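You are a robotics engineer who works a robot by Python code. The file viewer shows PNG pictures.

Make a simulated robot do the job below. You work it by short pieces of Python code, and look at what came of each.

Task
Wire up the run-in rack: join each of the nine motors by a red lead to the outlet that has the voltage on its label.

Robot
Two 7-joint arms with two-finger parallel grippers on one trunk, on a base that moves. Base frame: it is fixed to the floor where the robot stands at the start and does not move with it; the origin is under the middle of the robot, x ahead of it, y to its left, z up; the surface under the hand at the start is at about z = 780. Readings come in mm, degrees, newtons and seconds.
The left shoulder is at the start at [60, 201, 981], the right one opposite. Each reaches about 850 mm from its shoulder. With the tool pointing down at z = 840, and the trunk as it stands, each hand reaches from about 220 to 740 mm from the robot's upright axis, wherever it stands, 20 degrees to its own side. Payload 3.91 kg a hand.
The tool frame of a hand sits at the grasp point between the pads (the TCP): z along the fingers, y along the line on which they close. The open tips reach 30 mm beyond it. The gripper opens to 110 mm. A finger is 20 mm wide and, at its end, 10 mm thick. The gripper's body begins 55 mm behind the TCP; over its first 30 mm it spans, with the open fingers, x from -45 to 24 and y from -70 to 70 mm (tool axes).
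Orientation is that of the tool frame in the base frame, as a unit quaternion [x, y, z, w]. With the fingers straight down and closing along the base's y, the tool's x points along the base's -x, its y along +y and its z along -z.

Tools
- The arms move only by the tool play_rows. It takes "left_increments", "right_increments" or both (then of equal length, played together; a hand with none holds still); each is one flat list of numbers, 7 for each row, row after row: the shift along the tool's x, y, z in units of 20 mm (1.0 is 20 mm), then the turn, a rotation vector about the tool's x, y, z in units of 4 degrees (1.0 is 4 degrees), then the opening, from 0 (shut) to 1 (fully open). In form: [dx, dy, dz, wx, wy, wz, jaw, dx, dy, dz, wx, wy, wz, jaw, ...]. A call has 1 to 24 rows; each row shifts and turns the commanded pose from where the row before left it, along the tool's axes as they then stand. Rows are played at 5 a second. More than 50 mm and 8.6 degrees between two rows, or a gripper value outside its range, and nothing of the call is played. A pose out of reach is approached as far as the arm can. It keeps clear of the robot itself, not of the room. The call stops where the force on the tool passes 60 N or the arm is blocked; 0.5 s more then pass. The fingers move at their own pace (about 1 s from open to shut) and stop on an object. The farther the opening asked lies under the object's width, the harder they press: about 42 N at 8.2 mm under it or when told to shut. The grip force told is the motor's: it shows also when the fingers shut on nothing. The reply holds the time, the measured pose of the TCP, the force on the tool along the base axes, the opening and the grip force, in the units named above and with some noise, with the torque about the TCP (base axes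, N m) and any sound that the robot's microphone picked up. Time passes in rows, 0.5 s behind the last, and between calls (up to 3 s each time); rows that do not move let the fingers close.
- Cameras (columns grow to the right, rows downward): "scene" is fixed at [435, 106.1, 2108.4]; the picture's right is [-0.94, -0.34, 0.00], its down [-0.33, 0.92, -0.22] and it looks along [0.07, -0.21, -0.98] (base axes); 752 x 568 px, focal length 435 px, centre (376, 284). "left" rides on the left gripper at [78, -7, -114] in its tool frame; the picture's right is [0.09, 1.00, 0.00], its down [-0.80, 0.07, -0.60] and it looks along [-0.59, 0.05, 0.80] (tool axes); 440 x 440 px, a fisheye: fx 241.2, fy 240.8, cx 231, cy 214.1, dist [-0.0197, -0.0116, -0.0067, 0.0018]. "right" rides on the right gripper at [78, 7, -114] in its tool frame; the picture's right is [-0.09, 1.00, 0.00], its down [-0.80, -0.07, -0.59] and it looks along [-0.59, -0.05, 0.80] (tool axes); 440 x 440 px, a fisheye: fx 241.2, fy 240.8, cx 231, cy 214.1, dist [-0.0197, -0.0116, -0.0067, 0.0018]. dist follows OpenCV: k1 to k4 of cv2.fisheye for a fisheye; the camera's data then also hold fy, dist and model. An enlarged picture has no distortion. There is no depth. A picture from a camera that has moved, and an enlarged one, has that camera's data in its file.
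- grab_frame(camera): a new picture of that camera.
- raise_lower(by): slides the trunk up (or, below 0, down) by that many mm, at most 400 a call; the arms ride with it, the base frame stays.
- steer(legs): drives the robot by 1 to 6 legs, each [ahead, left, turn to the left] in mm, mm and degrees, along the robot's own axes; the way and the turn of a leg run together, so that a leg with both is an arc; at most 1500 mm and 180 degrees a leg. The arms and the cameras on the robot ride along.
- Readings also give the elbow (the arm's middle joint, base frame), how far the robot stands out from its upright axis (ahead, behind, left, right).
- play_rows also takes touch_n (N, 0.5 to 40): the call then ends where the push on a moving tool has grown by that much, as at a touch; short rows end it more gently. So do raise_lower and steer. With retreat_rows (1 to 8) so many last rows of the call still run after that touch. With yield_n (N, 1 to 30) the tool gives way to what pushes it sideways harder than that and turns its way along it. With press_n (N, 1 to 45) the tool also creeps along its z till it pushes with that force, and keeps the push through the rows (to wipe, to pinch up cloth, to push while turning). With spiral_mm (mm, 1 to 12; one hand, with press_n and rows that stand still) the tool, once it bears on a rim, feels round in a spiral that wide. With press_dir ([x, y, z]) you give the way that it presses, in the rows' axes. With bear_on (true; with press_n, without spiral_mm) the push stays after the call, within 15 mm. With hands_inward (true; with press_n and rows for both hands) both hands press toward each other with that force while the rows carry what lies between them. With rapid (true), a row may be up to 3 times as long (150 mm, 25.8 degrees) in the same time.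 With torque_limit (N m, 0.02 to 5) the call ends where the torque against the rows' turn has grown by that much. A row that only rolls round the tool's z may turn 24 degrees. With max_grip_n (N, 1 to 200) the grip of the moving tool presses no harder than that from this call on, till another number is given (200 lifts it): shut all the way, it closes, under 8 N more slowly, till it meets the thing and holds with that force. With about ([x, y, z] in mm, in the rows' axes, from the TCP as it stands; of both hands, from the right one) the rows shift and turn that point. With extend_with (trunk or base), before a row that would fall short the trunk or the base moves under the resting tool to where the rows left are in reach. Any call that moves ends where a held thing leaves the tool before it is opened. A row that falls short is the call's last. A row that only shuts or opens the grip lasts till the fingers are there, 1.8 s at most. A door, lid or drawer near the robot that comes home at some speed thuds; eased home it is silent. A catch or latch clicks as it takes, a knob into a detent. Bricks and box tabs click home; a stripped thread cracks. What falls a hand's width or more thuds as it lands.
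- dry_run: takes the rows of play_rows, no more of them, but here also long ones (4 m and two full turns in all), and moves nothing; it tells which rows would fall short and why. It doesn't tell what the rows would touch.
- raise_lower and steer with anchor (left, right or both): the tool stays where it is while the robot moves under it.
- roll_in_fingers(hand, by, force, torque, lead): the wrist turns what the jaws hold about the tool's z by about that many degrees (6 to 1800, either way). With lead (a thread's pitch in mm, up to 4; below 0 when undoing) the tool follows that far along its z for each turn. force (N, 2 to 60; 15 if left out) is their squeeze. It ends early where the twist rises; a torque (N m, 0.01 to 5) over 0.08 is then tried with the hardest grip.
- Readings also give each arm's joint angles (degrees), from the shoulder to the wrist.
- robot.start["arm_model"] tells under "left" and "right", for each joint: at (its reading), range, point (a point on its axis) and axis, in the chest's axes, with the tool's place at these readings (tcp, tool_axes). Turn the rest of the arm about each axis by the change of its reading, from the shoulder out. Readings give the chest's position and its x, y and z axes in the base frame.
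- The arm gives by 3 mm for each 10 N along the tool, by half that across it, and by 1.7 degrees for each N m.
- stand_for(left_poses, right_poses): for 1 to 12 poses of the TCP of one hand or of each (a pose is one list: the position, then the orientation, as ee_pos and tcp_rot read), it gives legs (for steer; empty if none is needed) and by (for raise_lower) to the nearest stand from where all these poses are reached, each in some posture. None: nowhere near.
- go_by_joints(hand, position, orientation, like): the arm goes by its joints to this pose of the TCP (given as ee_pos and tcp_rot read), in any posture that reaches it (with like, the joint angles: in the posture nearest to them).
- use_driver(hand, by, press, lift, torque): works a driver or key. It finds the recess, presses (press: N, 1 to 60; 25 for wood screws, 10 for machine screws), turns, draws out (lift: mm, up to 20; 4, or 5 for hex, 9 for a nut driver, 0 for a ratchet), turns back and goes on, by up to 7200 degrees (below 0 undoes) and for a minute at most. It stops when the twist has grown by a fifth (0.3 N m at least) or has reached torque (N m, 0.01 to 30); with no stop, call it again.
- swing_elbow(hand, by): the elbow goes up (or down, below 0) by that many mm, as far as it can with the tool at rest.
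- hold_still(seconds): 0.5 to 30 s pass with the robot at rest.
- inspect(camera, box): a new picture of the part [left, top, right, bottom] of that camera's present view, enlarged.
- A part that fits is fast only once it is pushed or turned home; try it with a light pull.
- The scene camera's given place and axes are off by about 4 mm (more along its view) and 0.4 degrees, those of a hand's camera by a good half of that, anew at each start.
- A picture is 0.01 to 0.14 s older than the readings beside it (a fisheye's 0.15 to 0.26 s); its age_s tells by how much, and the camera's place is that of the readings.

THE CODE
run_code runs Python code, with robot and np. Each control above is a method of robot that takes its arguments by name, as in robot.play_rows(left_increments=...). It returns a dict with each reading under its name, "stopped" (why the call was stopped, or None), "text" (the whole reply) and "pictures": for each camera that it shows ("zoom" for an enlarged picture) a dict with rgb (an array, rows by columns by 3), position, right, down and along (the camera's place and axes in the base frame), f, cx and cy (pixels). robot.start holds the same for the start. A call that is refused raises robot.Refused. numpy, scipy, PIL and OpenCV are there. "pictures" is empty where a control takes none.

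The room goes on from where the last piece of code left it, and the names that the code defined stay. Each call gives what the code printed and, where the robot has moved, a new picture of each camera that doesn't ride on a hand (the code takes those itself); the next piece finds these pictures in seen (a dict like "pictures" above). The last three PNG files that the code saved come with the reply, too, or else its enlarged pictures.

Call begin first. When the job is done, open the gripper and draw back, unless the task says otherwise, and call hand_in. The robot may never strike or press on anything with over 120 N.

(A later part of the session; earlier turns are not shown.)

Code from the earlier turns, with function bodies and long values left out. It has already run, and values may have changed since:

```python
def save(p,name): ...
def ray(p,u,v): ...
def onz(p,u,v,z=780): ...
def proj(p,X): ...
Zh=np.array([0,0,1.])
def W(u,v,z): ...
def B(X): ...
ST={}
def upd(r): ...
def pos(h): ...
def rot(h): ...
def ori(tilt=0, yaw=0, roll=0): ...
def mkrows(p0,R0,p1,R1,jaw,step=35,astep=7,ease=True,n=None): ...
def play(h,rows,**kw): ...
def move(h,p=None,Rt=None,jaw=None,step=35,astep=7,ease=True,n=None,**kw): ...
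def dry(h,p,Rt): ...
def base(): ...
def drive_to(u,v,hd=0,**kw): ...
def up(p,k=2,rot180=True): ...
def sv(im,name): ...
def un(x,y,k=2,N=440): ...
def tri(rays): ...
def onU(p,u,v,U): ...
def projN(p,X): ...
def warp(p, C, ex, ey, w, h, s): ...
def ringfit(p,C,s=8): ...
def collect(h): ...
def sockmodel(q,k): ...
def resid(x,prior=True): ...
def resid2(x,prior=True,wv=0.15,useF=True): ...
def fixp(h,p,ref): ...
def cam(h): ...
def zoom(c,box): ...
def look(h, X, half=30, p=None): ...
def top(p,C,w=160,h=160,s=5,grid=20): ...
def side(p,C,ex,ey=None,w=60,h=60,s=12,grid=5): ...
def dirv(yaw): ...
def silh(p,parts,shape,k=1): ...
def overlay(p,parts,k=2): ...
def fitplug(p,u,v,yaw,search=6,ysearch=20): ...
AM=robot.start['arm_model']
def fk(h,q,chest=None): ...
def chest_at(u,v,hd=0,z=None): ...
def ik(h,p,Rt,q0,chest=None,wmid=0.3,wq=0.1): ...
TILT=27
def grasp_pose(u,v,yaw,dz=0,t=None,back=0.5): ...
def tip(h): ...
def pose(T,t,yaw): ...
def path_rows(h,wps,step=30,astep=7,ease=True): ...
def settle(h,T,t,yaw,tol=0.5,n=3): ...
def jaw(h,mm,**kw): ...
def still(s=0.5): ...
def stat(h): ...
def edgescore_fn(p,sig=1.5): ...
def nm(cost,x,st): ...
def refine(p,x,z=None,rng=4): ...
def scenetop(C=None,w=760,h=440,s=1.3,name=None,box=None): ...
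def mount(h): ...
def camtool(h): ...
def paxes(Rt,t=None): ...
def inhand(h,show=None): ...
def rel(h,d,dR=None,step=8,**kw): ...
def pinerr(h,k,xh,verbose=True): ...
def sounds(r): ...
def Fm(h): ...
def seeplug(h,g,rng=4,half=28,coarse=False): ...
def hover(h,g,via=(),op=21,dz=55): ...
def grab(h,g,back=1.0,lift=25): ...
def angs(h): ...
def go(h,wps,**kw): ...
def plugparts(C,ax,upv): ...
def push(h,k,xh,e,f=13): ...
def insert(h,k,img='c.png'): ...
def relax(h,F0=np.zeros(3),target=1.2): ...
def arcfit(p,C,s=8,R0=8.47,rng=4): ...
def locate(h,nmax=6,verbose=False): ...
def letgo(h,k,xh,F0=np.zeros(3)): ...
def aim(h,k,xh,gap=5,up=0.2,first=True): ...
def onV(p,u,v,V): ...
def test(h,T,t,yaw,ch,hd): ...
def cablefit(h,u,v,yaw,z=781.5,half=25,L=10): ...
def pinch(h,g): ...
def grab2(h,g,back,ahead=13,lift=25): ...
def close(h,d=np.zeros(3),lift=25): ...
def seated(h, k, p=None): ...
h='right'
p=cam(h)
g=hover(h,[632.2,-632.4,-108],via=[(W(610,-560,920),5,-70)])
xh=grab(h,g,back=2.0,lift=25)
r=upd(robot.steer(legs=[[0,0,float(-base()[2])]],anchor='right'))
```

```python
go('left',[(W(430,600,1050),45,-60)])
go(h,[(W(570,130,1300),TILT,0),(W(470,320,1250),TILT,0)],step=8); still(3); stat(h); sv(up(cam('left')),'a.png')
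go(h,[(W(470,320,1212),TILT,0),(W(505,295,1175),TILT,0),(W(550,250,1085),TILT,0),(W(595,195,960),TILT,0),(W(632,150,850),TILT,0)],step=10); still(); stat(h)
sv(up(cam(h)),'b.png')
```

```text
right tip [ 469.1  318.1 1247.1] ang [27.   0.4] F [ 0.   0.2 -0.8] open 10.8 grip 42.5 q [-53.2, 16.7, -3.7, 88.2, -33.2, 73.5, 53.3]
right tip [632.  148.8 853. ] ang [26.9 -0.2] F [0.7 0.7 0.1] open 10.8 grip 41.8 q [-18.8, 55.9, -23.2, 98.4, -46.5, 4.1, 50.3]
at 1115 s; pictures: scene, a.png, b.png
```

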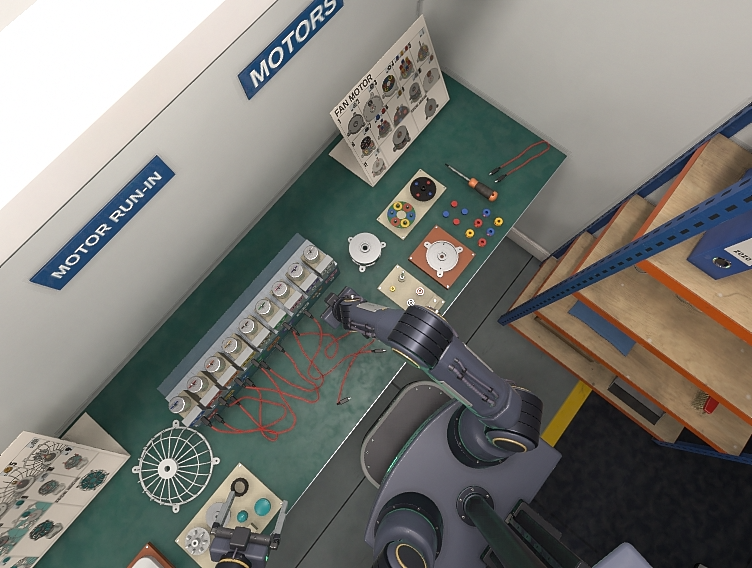

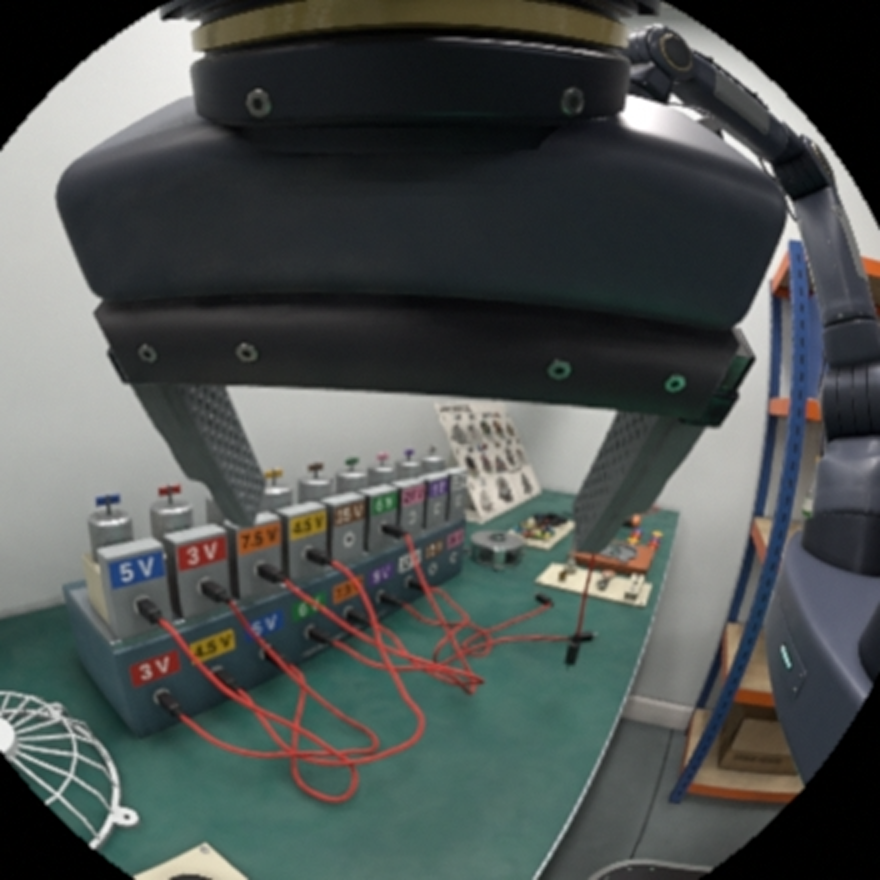

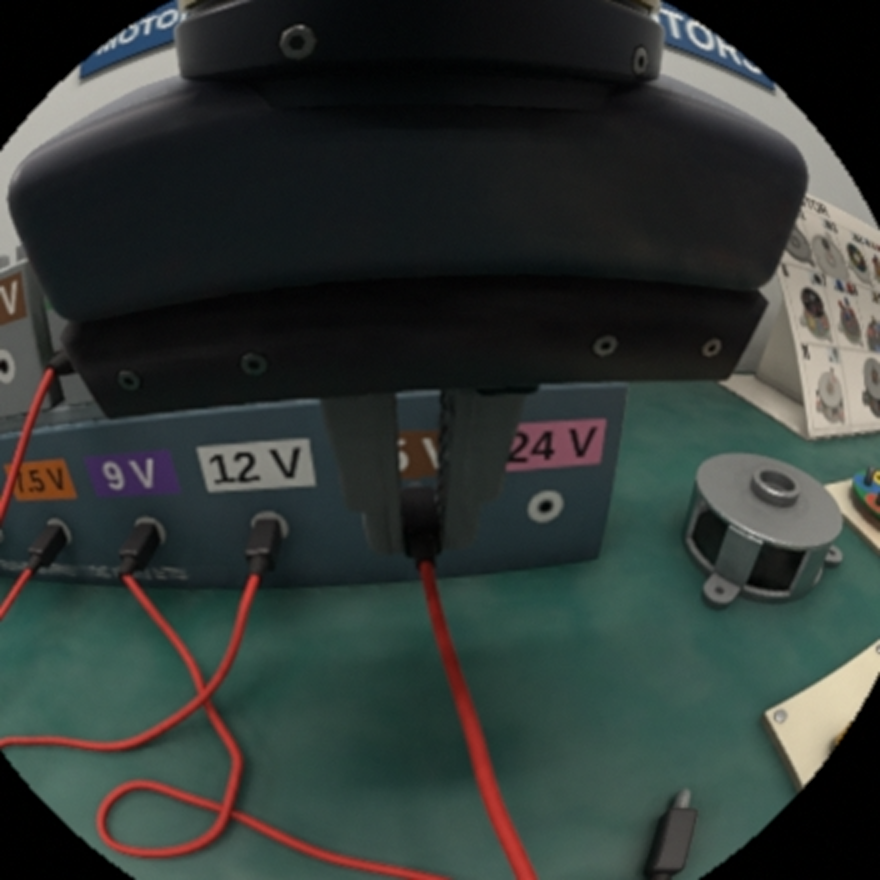

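```python
np.set_printoptions(precision=2)
r=upd(robot.raise_lower(by=-120,anchor='both')); print(r['stopped'],ST['chest position']); stat(h)
ok=insert(h,'o7')
if ok:
    go(h,[(W(590,160,950),20,0),(W(520,220,980),-5,0)],jaw=1); still(); p=cam(h); sv(top(p,W(520,210,783),420,340,2.2),'b.png')
```

```text
None [150.3, 283.4, 1004.8]
right tip [632.01 147.09 853.63] ang [26.85 -0.19] F [ 0.88  0.52 -0.2 ] open 10.8 grip 42.1 q [-13.8, 37.9, -8.8, 98.5, -42.4, 24.2, 39.2]
 in hand [-1.14 -0.36] 0.86
  aim [-4.83 -0.85 -0.25] 3 0.53
  aim [-4.12  0.24 -0.57] 4 0.31
  aim [-4.03  0.15 -0.43] 4 0.3
right tip [655.66 150.35 818.96] ang [26.94  0.3 ] F [-0.6 -0.1  0.2] open 10.8 grip 42.1 q [-11.9, 44.8, -9.1, 93.7, -42.7, 21.0, 38.8]
STOPPED: stopped in row 20 (right hand): the force on the tool changed by as much as was asked; the commanded pose now lies on the row's line, as far along as the tool got
  push ['heard: snap'] F [-2.1  -0.29 -1.48] pin [ 8.6  -0.34  0.25]
  pull [ 2.53 -1.04 -2.07] pin [ 8.73 -0.28  0.37]
at 1136 s; pictures: scene, c.png, b.png
```

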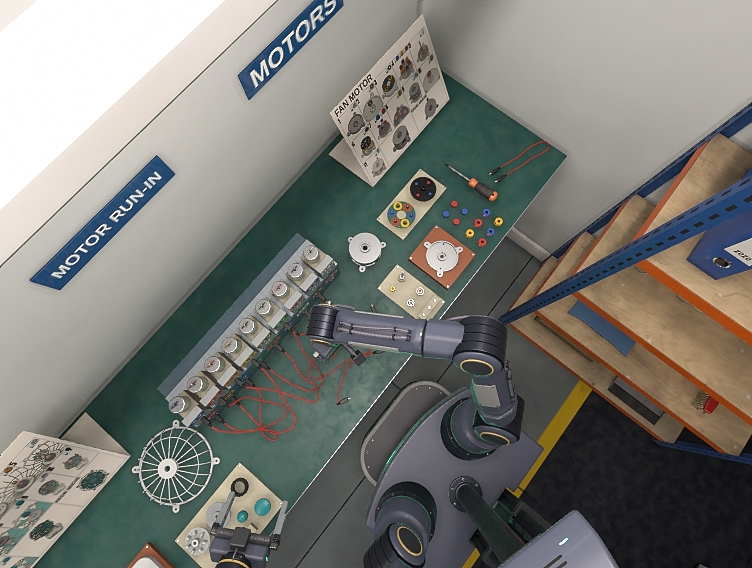

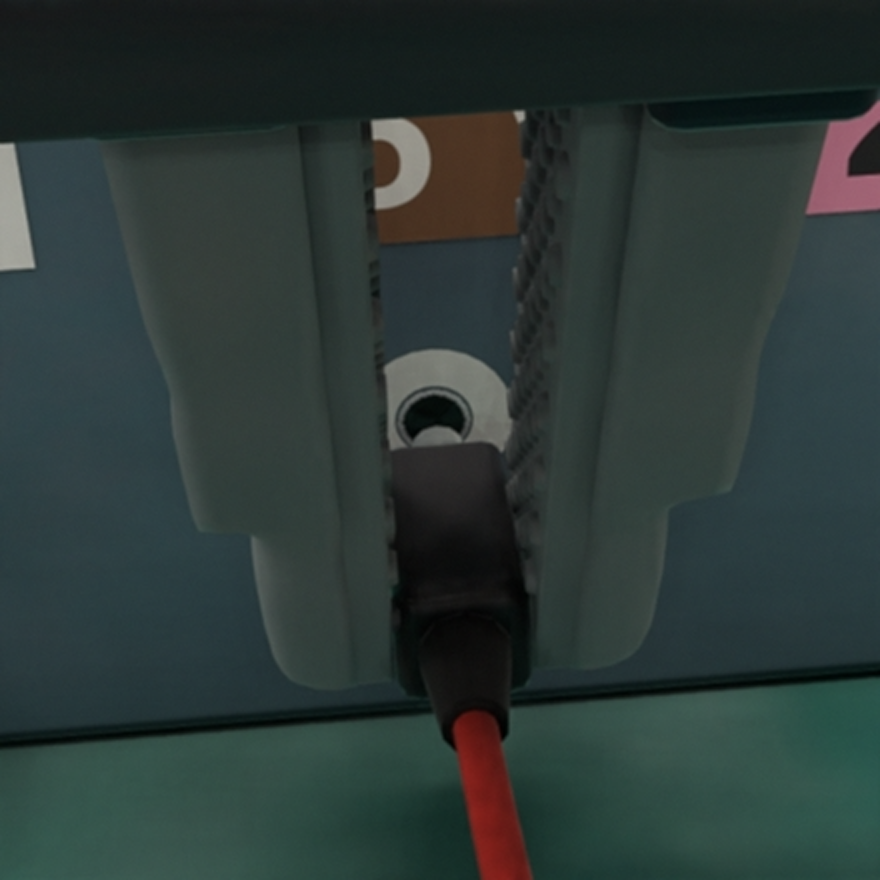

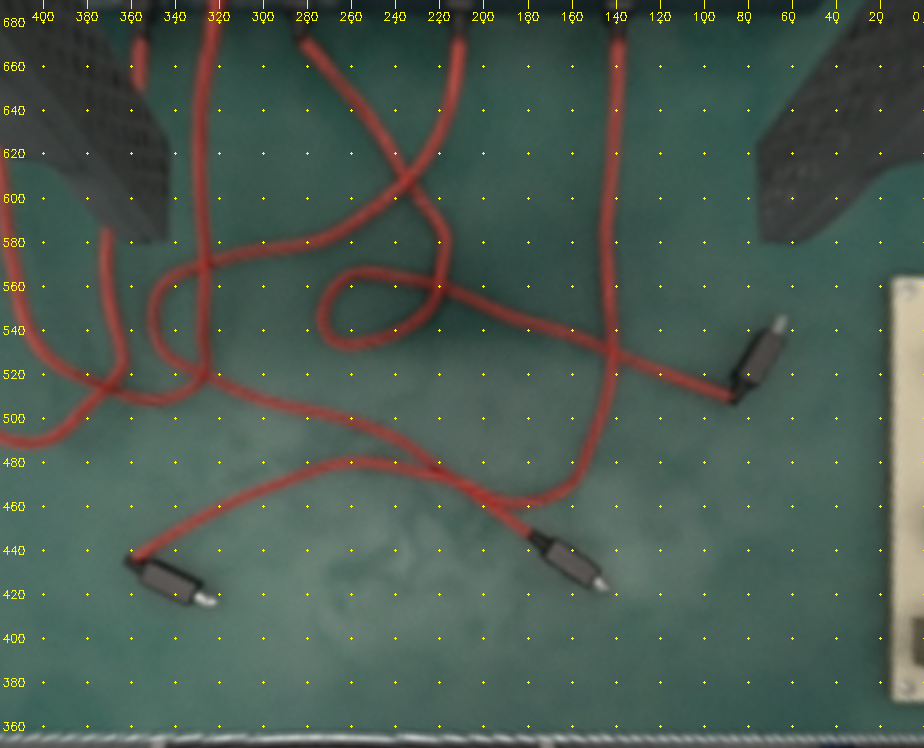

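```python
x,sc=seeplug('right',[426,342,-114],coarse=True); print(x,sc)
go('right',[(W(500,60,1080),10,0)])
h='left'
g=hover(h,x,via=[(W(430,420,950),15,-90)]); sv(seeplug.im,'a.png')
o=grab2(h,g,1.5); sv(seeplug.im,'b.png')
```

```text
[ 427.11  341.9  -113.11] 0.9699038999852514
hover fit [ 426.54  340.83 -116.05] 0.88
left tip [424.49 343.85 841.8 ] ang [  27.13 -112.95] F [ 0.06  0.44 -0.3 ] open 20.5 grip 0.1 q [-9.5, 34.9, 4.7, 111.1, 7.0, 42.7, -102.7]
 low fit [ 427.84  340.18 -116.34] 0.84 [-0.45  1.61  0.  ]
STOPPED: stopped in row 8 (left hand): the force on the tool changed by as much as was asked; the commanded pose now lies on the row's line, as far along as the tool got
left tip [422.9  328.64 784.48] ang [  27.03 -116.14] F [-0.62 -0.96  0.8 ] open 20.5 grip 0.0 q [-9.2, 44.4, 4.1, 110.3, 6.9, 35.7, -107.2]
 down fit [ 427.45  343.26 -114.94] 0.88 [0.33 2.85 0.  ] 783.881096689767
at 1152 s; pictures: scene, a.png, b.png
```

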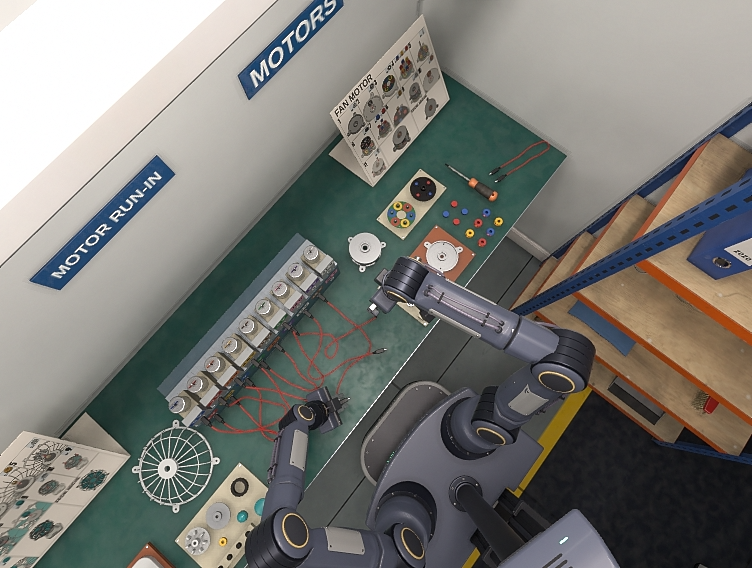

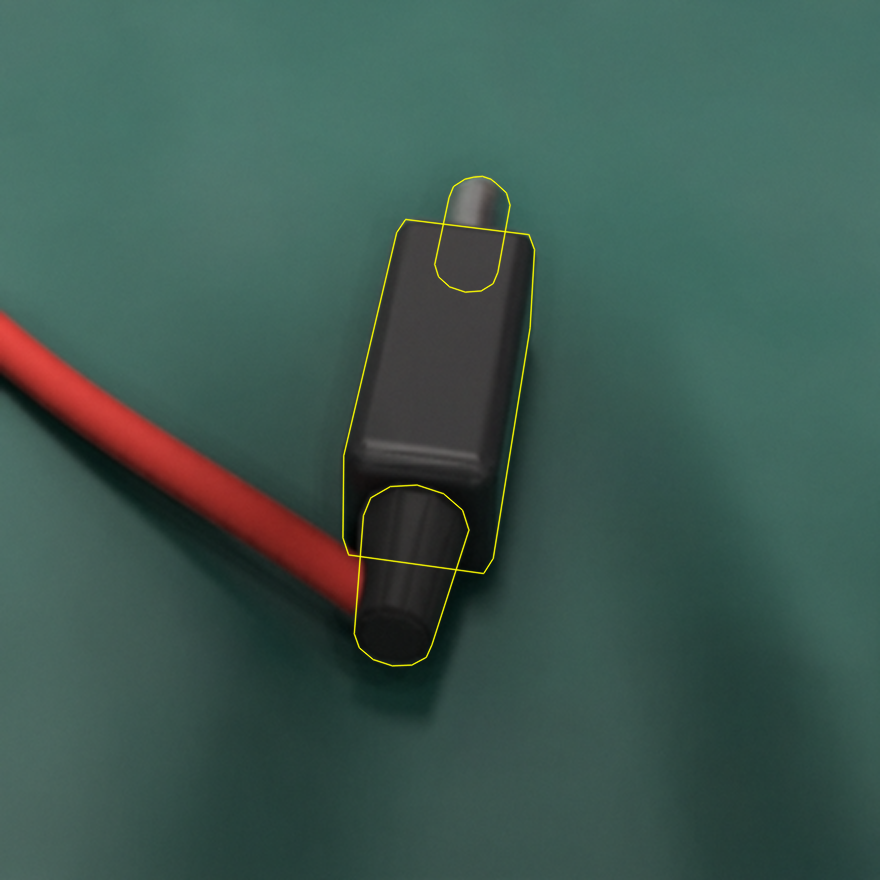

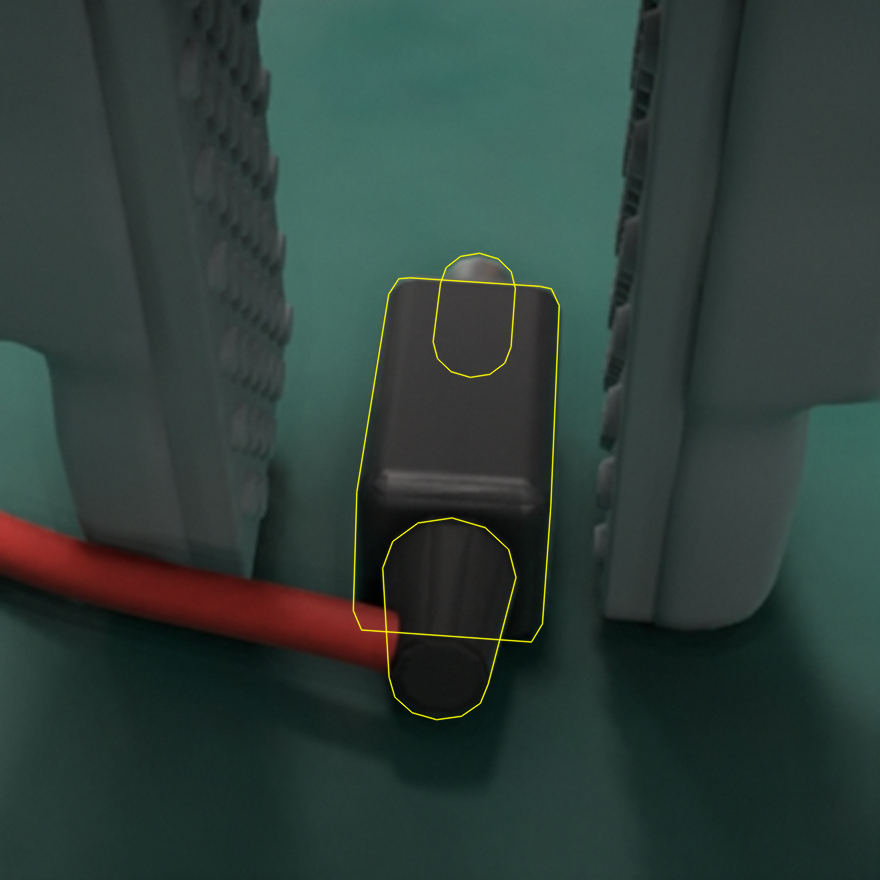

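```python
print(h,o)
stat('left'); stat('right'); print(base())
p=cam('left'); sv(up(p),'a.png')
```

```text
left (array([ 427.45,  343.26, -114.94]), array([1.26, 2.58, 0.  ]))
left tip [427.97 341.97 784.78] ang [  27.03 -116.14] F [-0.26  0.75 -0.3 ] open 20.5 grip 0.1 q [-7.5, 43.9, 3.9, 109.7, 6.3, 37.0, -108.5]
right tip [ 499.11   61.72 1083.06] ang [ 9.99 -0.2 ] F [0.4  0.67 0.6 ] open 110.2 grip 0.0 q [-9.2, 7.6, 0.4, 87.5, -21.7, 78.5, 10.9]
[ 50.73 314.71  -0.58]
at 1152 s; pictures: a.png
```

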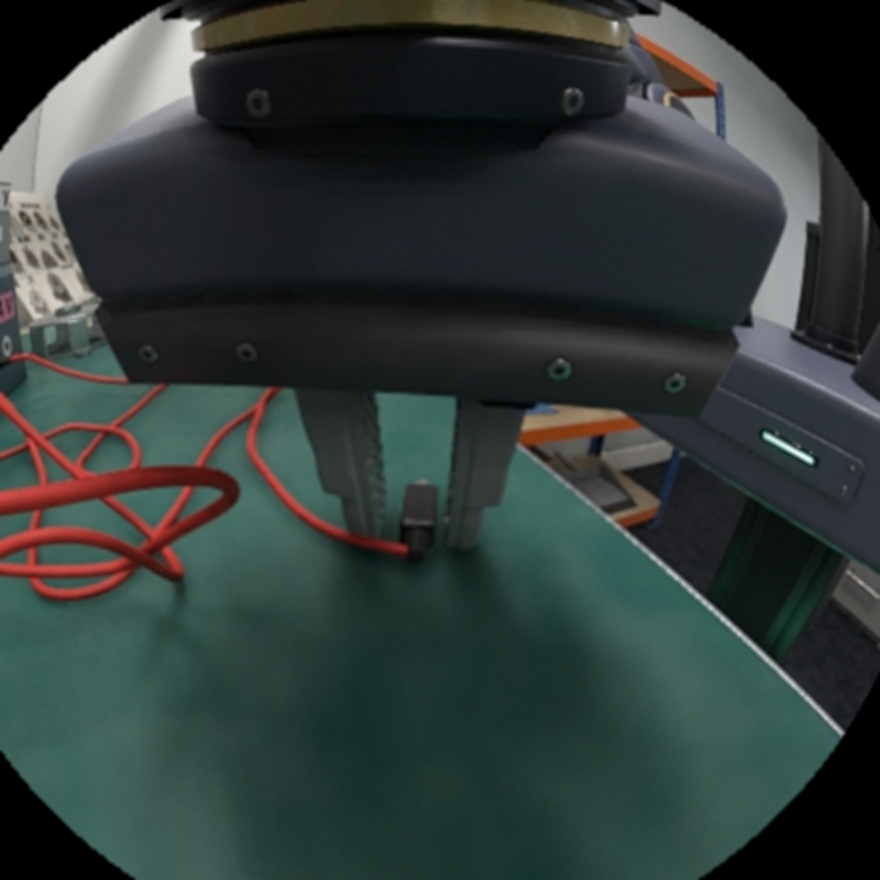

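```python
h='left'
rel(h,o[1],step=2)
r=rel(h,-5*Zh,step=0.8,touch_n=2); still(); stat(h); print(r['stopped'])
rel(h,0.2*Zh)
xh=close(h)
sv(up(cam(h)),'a.png'); sv(up(inhand.im),'b.png') if hasattr(inhand,'im') else None
```

```text
STOPPED: stopped in row 4 (left hand): the force on the tool changed by as much as was asked; the commanded pose now lies on the row's line, as far along as the tool got
left tip [428.65 344.37 785.09] ang [  27.07 -115.91] F [1.67 0.69 2.2 ] open 20.6 grip 0.4 q [-7.0, 43.6, 3.9, 110.0, 6.2, 36.9, -108.9]
stopped in row 4 (left hand): the force on the tool changed by as much as was asked; the commanded pose now lies on the row's line, as far along as the tool got
left tip [428.68 343.96 785.09] ang [  27.07 -116.12] F [ 0.32 -0.31  1.2 ] open 10.7 grip 42.5 q [-7.0, 43.7, 3.9, 109.8, 6.2, 37.1, -108.8]
 in hand [-1.46  0.6 ] 0.88
Traceback (most recent call last):
  File "code97", line 6, in <module>
    sv(up(cam(h)),'a.png'); sv(up(inhand.im),'b.png') if hasattr(inhand,'im') else None
                               ~~^^^^^^^^^^^
  File "code7", line 3, in up
    im=p['rgb']
       ~^^^^^^^
IndexError: only integers, slices (`:`), ellipsis (`...`), numpy.newaxis (`None`) and integer or boolean arrays are valid indices
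at 1158 s; pictures: scene, a.png
```

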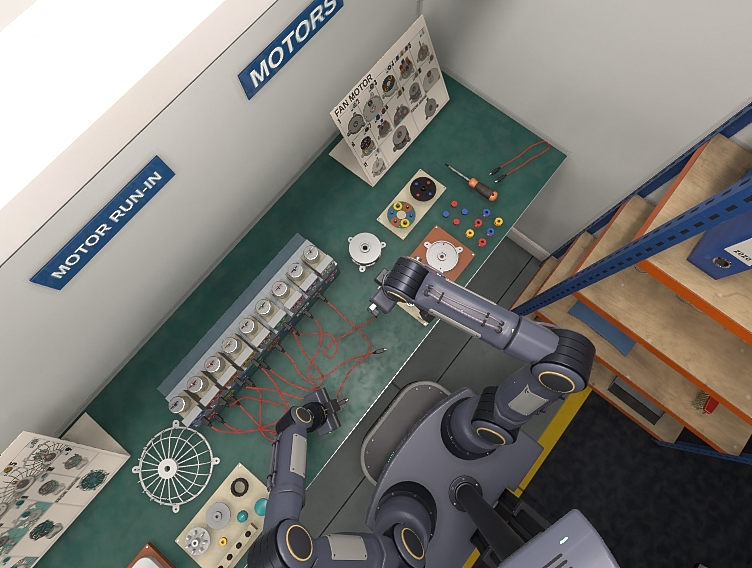

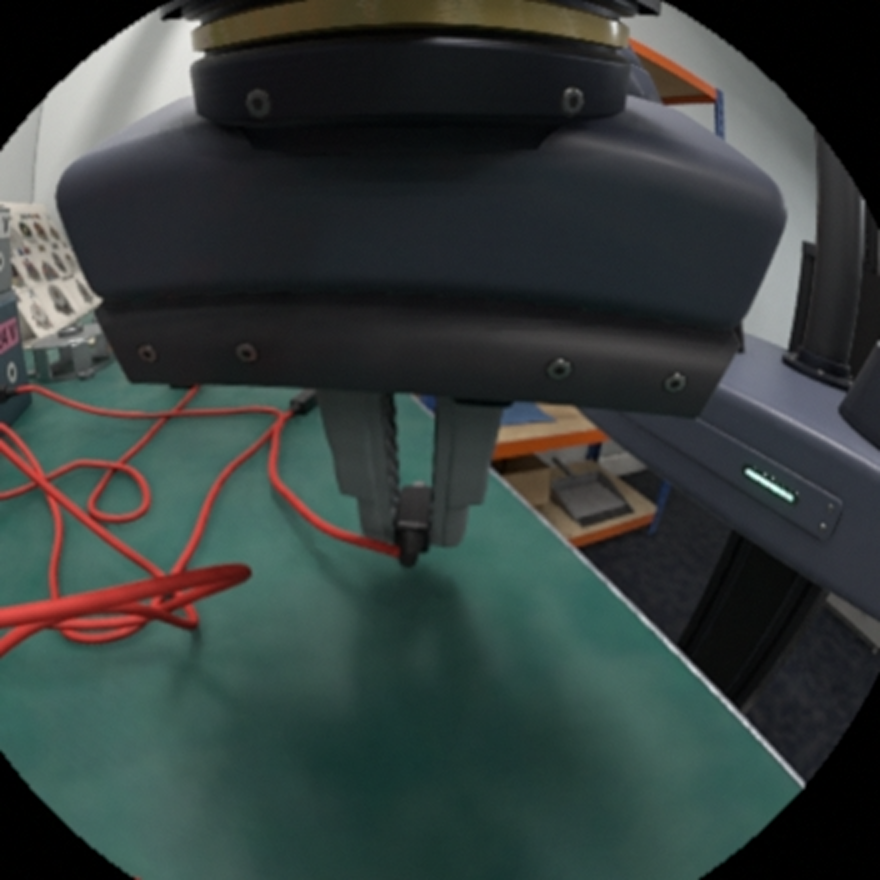

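```python
r=go(h,[(W(450,330,900),TILT,-80),(W(520,335,960),TILT,-25),(W(585,342,945),TILT,0),(W(630,342,922),TILT,0)],touch_n=3)
still(); stat(h); print(r['stopped'])
sv(up(cam(h)),'a.png'); scenetop(name='b.png')
```

```text
left tip [628.78 340.39 923.41] ang [26.77 -0.79] F [ 0.86 -0.33 -0.5 ] open 10.7 grip 42.1 q [-53.5, 47.9, -42.8, 88.2, 3.5, 34.7, 18.8]
None
at 1171 s; pictures: scene, a.png, b.png
```

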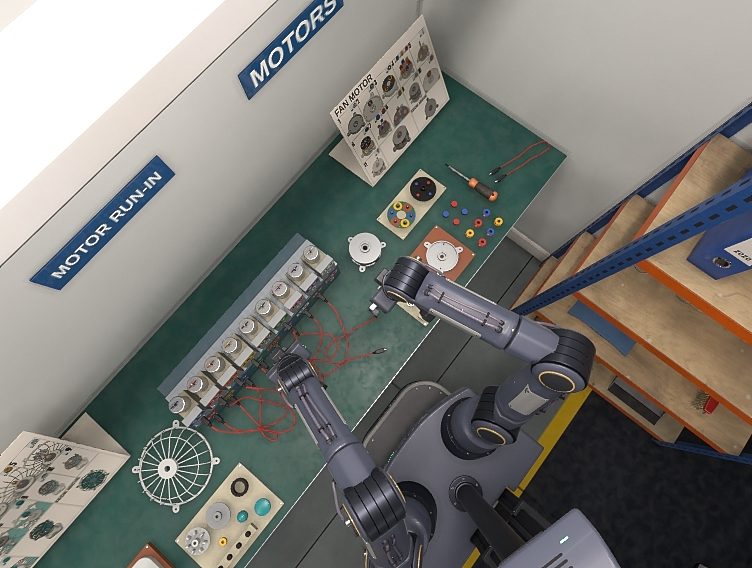

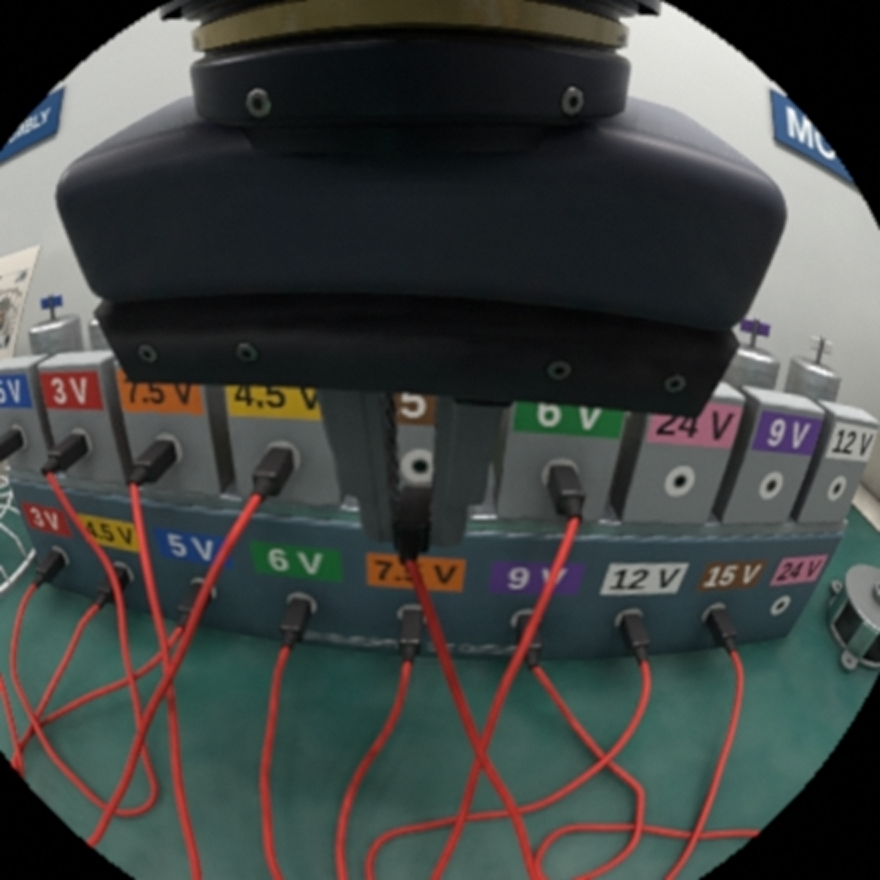

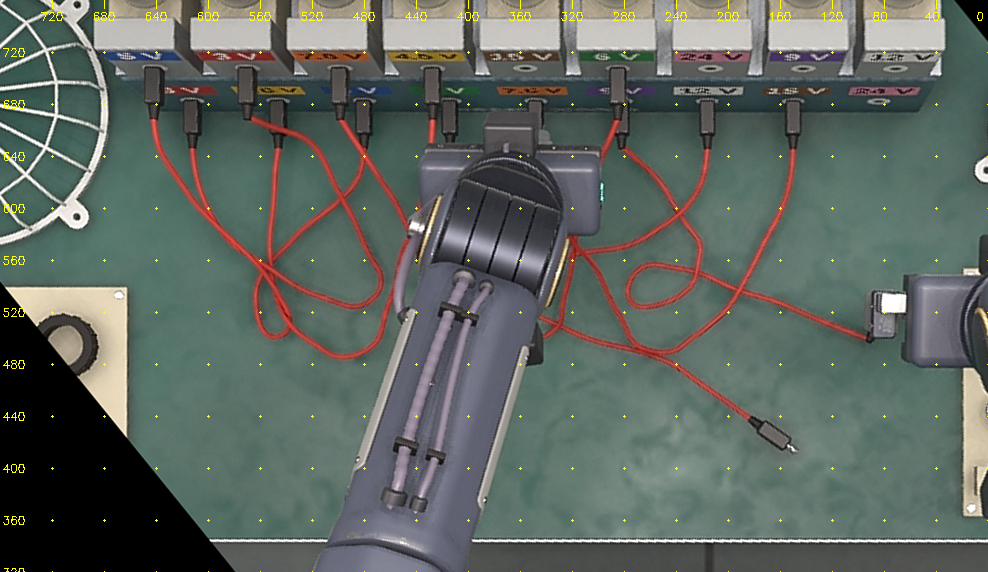

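```python
ok=insert(h,'m4'); print(ok); sv(up(cam(h)),'a.png')
```

```text
in hand [-1.83  0.61] 0.83
  aim [-3.49  0.28  1.4 ] 6 0.56
  aim [-4.45  0.5   0.44] 6 0.42
  aim [-5.01 -0.27  0.55] 6 0.22
  aim [-4.99 -0.3   0.58] 6 0.22
  aim [-5.25  0.49 -0.22] 6 0.26
left tip [657.44 342.14 913.41] ang [26.76 -0.22] F [ 0.66  0.55 -0.4 ] open 10.7 grip 41.5 q [-48.9, 51.3, -40.8, 82.5, 4.4, 35.6, 17.8]
STOPPED: stopped in row 21 (left hand): the force on the tool changed by as much as was asked; the commanded pose now lies on the row's line, as far along as the tool got
  push ['heard: snap'] F [-2.01  0.45 -1.59] pin [ 9.86  0.38 -0.35]
  pull [ 2.97 -1.36 -1.42] pin [ 9.81  0.32 -0.27]
True
at 1189 s; pictures: scene, c.png, a.png
```

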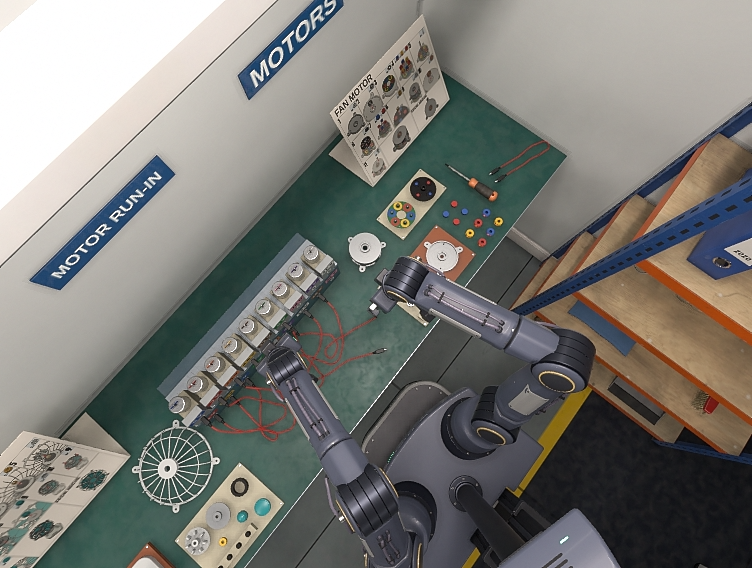

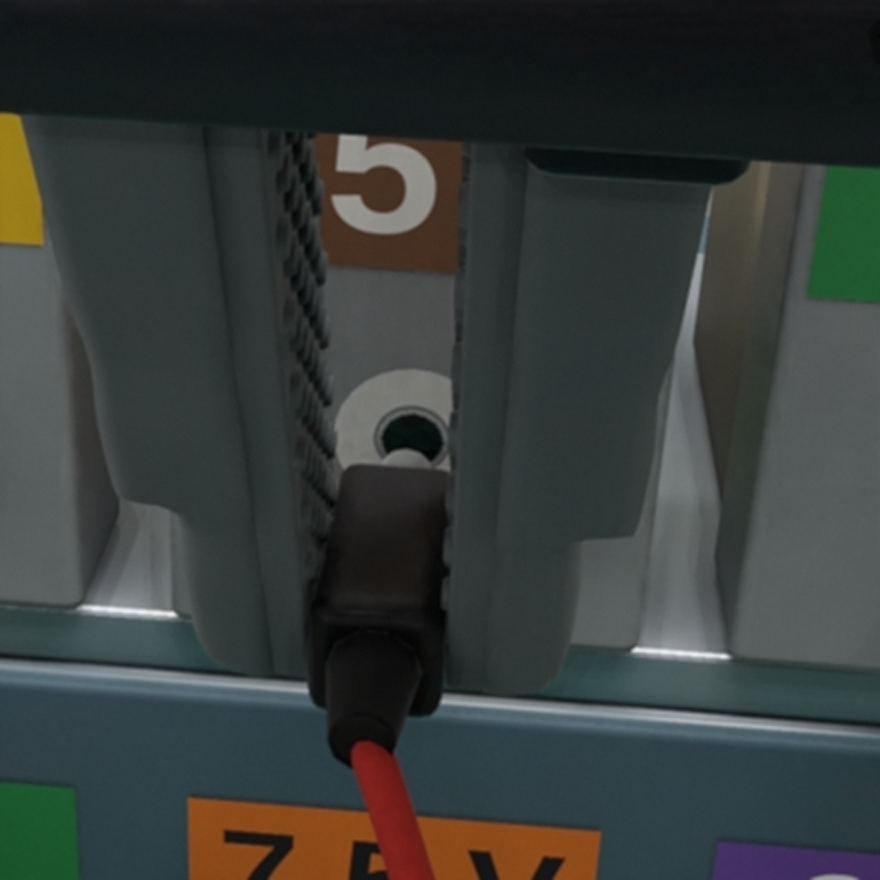

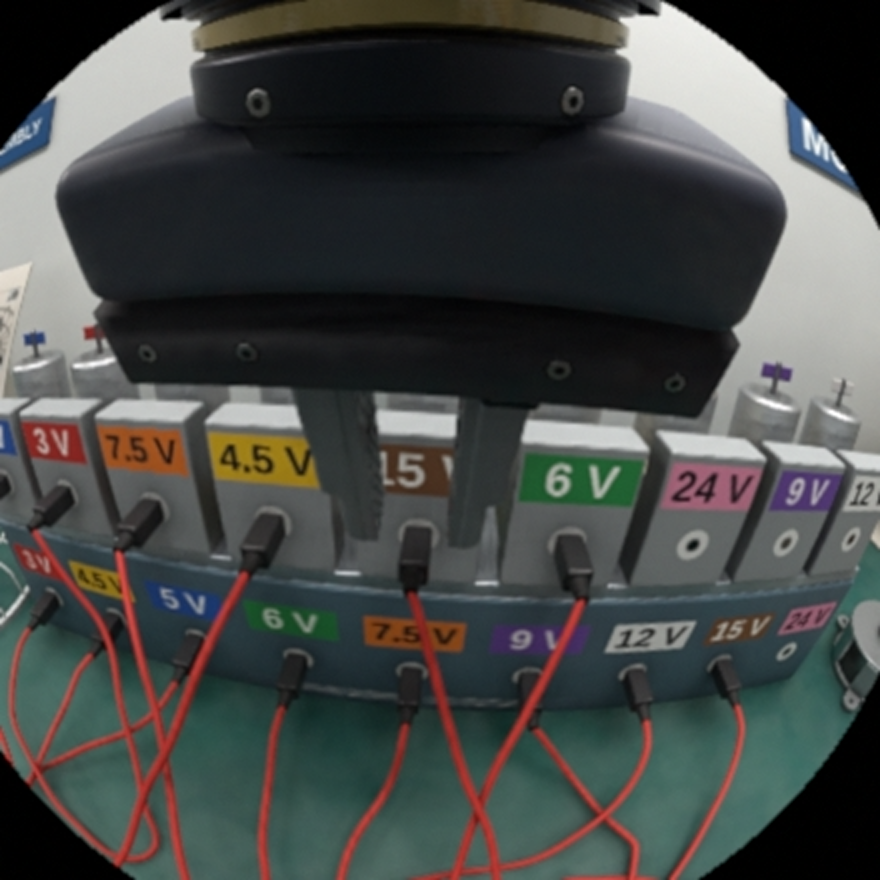

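```python
go('left',[(W(590,342,1000),20,0),(W(480,430,1070),12,0),(W(400,470,1080),10,0)],jaw=1)
go('right',[(W(470,90,1080),10,0)],jaw=1)
print(ST.get('chest'), [k for k in ST.keys()])
upd(robot.raise_lower(by=120)); stat('left'); stat('right'); print(base())
print({k:ST[k] for k in ST if 'chest' in k or 'elbow' in k or 'stands' in k})
scenetop(name='b.png')
```

```text
None ['stopped', 'time', 'left_ee_pos', 'left_tcp_rot', 'left_ft_force', 'left_moment', 'left_opening', 'left_grasp_force', 'left_joint angles', 'left_elbow', 'right_ee_pos', 'right_tcp_rot', 'right_ft_force', 'right_moment', 'right_opening', 'right_grasp_force', 'right_joint angles', 'right_elbow', 'trunk travel left (down, up)', 'robot x, y, heading', 'stands out', 'chest position', 'chest axes', 'arm_model', "left joints allow a turn about the tool's z of", "right joints allow a turn about the tool's z of", 'left_mean force', 'right_mean force', 'stopped in row 9 (left hand)', 'stopped in row 10 (left hand)', 'heard', 'right hand out of reach, approached as far as the arm can', 'stopped in row 11 (right hand)', 'stopped in row 13 (left hand)', 'stopped in row 21 (left hand)', 'stopped in row 7 (left hand)', 'stopped in row 8 (left hand)', 'stopped in row 20 (left hand)', 'stopped in row 22 (left hand)', 'stopped in row 13 (right hand)', 'stopped in row 9 (right hand)', 'stopped in row 8 (right hand)', 'stopped in row 14 (right hand)', 'left hand out of reach, approached as far as the arm can', 'stopped in row 23 (left hand)', 'stopped in row 10 (right hand)', 'stopped in row 4 (right hand)', 'stopped in row 21 (right hand)', 'stopped in row 20 (right hand)', 'stopped in row 4 (left hand)']
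left tip [ 401.2   472.39 1197.48] ang [10.3  -0.48] F [0.73 0.04 0.6 ] open 109.9 grip 0.1 q [-81.6, -4.4, -48.7, 104.9, -25.8, 81.0, 36.0]
right tip [ 470.5    90.27 1198.04] ang [ 9.88 -0.31] F [-0.38  0.18 -0.3 ] open 110.2 grip 0.1 q [-12.4, 4.2, 2.6, 93.7, -22.4, 78.0, 17.0]
[ 50.73 314.71  -0.58]
{'left_elbow': [316.2, 584.3, 1434.0], 'right_elbow': [123.8, -43.2, 1444.2], 'stands out': [454.0, 287.0, 417.0, 382.0], 'chest position': [148.7, 281.3, 1124.6], 'chest axes': [[0.9415, -0.3371, -0.0011], [0.3371, 0.9415, 0.0], [0.0011, -0.0004, 1.0]]}
at 1195 s; pictures: scene, b.png
```

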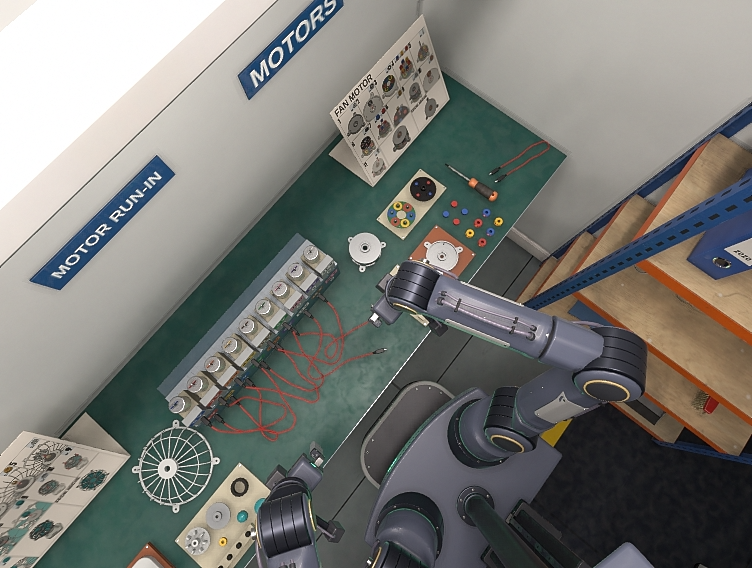

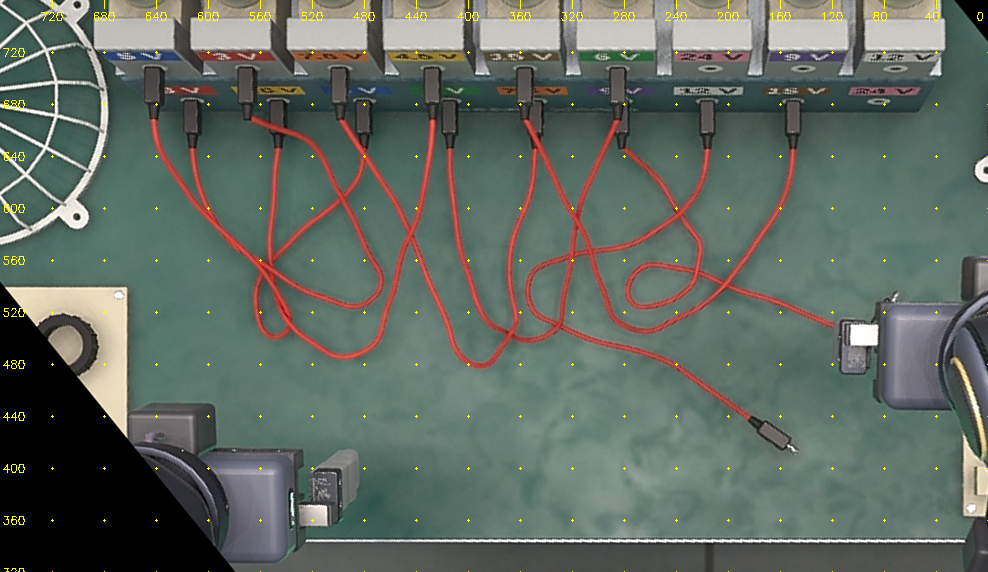

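```python
b=base()
r=upd(robot.steer(legs=[[0,0,float(20-b[2])]])); print(base(),r['stopped'])
r=drive_to(90,130,20)
print(B(np.array(ST['right_elbow'])),B(np.array(ST['left_elbow'])),B(np.array(ST['chest position'])))
stat('left'); stat('right')
```

```text
[ 45.39 316.34  20.12] None
base [ 91.17 129.56  20.42] None
[ 277.53 -135.4  1443.6 ] [  23.67  471.06 1433.6 ] [  92.56  131.32 1124.6 ]
left tip [ 366.57  401.85 1198.99] ang [10.32 20.33] F [ 0.34  0.23 -0.6 ] open 109.9 grip 0.1 q [-81.6, -4.5, -48.6, 104.8, -25.8, 81.1, 36.1]
right tip [ 566.65   69.89 1198.56] ang [10.1  20.48] F [0.94 0.33 0.4 ] open 110.2 grip 0.2 q [-12.4, 4.1, 2.6, 93.7, -22.4, 78.0, 17.0]
at 1198 s; pictures: scene
```

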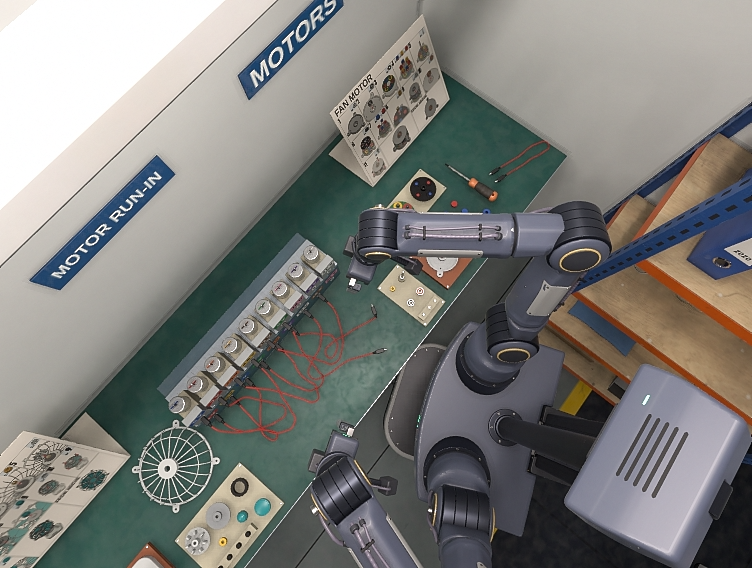

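```python
r=drive_to(158,0,20)
print(B(np.array(ST['right_elbow'])),B(np.array(ST['left_elbow'])),B(np.array(ST['chest position'])))
stat('left'); stat('right')
```

```text
base [155.07   2.02  20.32] None
[ 344.7  -259.57 1443.3 ] [  88.15  344.89 1431.8 ] [ 158.04    2.   1124.  ]
left tip [ 434.24  273.83 1199.89] ang [10.32 20.33] F [-0.03  0.09  0.4 ] open 109.9 grip 0.1 q [-81.6, -4.5, -48.6, 104.8, -25.8, 81.1, 36.0]
right tip [ 633.53  -58.3  1200.36] ang [10.1  20.48] F [-0.08 -0.67  0.1 ] open 110.2 grip 0.1 q [-12.4, 4.1, 2.6, 93.7, -22.4, 78.0, 17.0]
at 1200 s; pictures: scene
```

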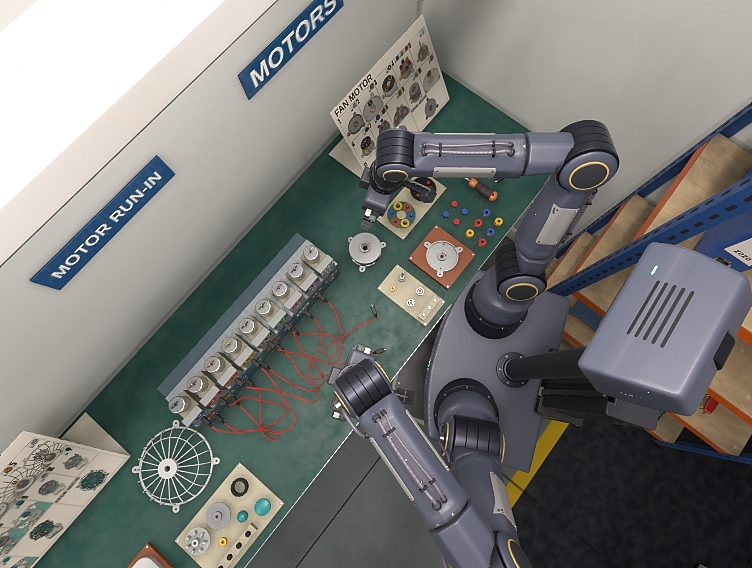

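```python
h='right'
q=np.array(ST['right_joint angles'])
for (u,v,z,t,y) in [(690,-200,1150,10,20),(650,-400,1080,10,30),(600,-520,980,12,50),(540,-520,900,20,70),(511,-537,840,27,74),(511,-537,785,27,74),(479,-527,840,27,73),(479,-527,785,27,73),(490,-527,1000,27,73),(520,-500,1200,27,60),(540,-480,1320,27,50),(725,-260,1320,27,0)]:
    q,e=ik(h,*pose(W(u,v,z),t,y),q); p,Rt,pts=fk(h,q)
    camp=p+Rt.apply([78,7,-114])
    print((u,v,z,t,y),q.round(),round(e,1),'elb',B(pts[3]).round(),'wr',B(pts[5]).round(),'cam',B(camp).round())
print(AM['right']['range'])
```

```text
(690, -200, 1150, 10, 20) [ -2.   5. -16.  92. -16.  69. -11.] 0.0 elb [ 349. -264. 1441.] wr [ 652. -214. 1381.] cam [ 592. -228. 1278.]
(650, -400, 1080, 10, 30) [ 23.   7. -31.  91.   1.  62. -65.] 0.0 elb [ 367. -275. 1433.] wr [ 615. -420. 1311.] cam [ 558. -445. 1208.]
(600, -520, 980, 12, 50) [  63.   22.  -14.   82.   13.   61. -111.] 0.0 elb [ 413. -346. 1379.] wr [ 569. -557. 1210.] cam [ 526. -597. 1105.]
(540, -520, 900, 20, 70) [  87.   31.    8.   83.    9.   60. -136.] 0.0 elb [ 382. -411. 1336.] wr [ 513. -595. 1121.] cam [ 492. -633. 1009.]
(511, -537, 840, 27, 74) [  98.   44.   18.   74.    4.   64. -143.] 0.0 elb [ 357. -461. 1273.] wr [ 482. -639. 1049.] cam [ 467. -665.  933.]
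(511, -537, 785, 27, 74) [ 100.   52.   23.   71.   -3.   60. -141.] 0.0 elb [ 349. -481. 1228.] wr [ 482. -639.  994.] cam [ 467. -665.  878.]
(479, -527, 840, 27, 73) [ 101.   41.   17.   80.    6.   61. -147.] 0.0 elb [ 344. -456. 1287.] wr [ 448. -629. 1049.] cam [ 433. -654.  933.]
(479, -527, 785, 27, 73) [ 103.   50.   21.   77.    0.   57. -145.] 0.0 elb [ 336. -478. 1244.] wr [ 448. -629.  994.] cam [ 433. -654.  878.]
(490, -527, 1000, 27, 73) [  91.   23.    2.   79.   15.   81. -147.] 0.0 elb [ 361. -382. 1373.] wr [ 459. -629. 1209.] cam [ 444. -654. 1093.]
(520, -500, 1200, 27, 60) [  74.    7.  -14.   66.   23.  103. -125.] 0.0 elb [ 346. -305. 1426.] wr [ 467. -592. 1409.] cam [ 447. -613. 1293.]
(540, -480, 1320, 27, 50) [128.   7.  59.  48.  15. 114. -96.] 2.0 elb [ 309. -313. 1427.] wr [ 471. -560. 1528.] cam [ 448. -578. 1412.]
(725, -260, 1320, 27, 0) [ 94.  -4.  77.  70. -15.  78.  -1.] 0.0 elb [ 317. -252. 1449.] wr [ 618. -260. 1529.] cam [ 590. -253. 1413.]
[[-129.0, 129.0], [-84.0, 118.0], [-147.0, 147.0], [2.0, 152.0], [-164.0, 164.0], [-115.0, 115.0], [-172.0, 172.0]]
at 1200 s; pictures: none, as the robot has not moved
```

```python
h='right'
r=go(h,[(W(690,-200,1150),10,20),(W(650,-400,1080),10,30),(W(600,-500,980),12,50),(W(520,-500,900),20,70)],jaw=21/110,step=20)
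still(); stat(h); print(B(np.array(ST['right_elbow'])))
p=cam(h); sv(up(p),'a.png'); sv(top(p,W(480,-600,783),360,360,2.5,20),'b.png')
```

```text
right tip [ 519.31 -500.53  899.6 ] ang [19.93 69.82] F [-0.6   0.21 -0.2 ] open 20.7 grip 0.0 q [69.2, 28.9, -19.7, 90.3, 25.6, 59.3, -150.5]
[ 421.64 -375.65 1352.2 ]
at 1209 s; pictures: scene, a.png, b.png
```

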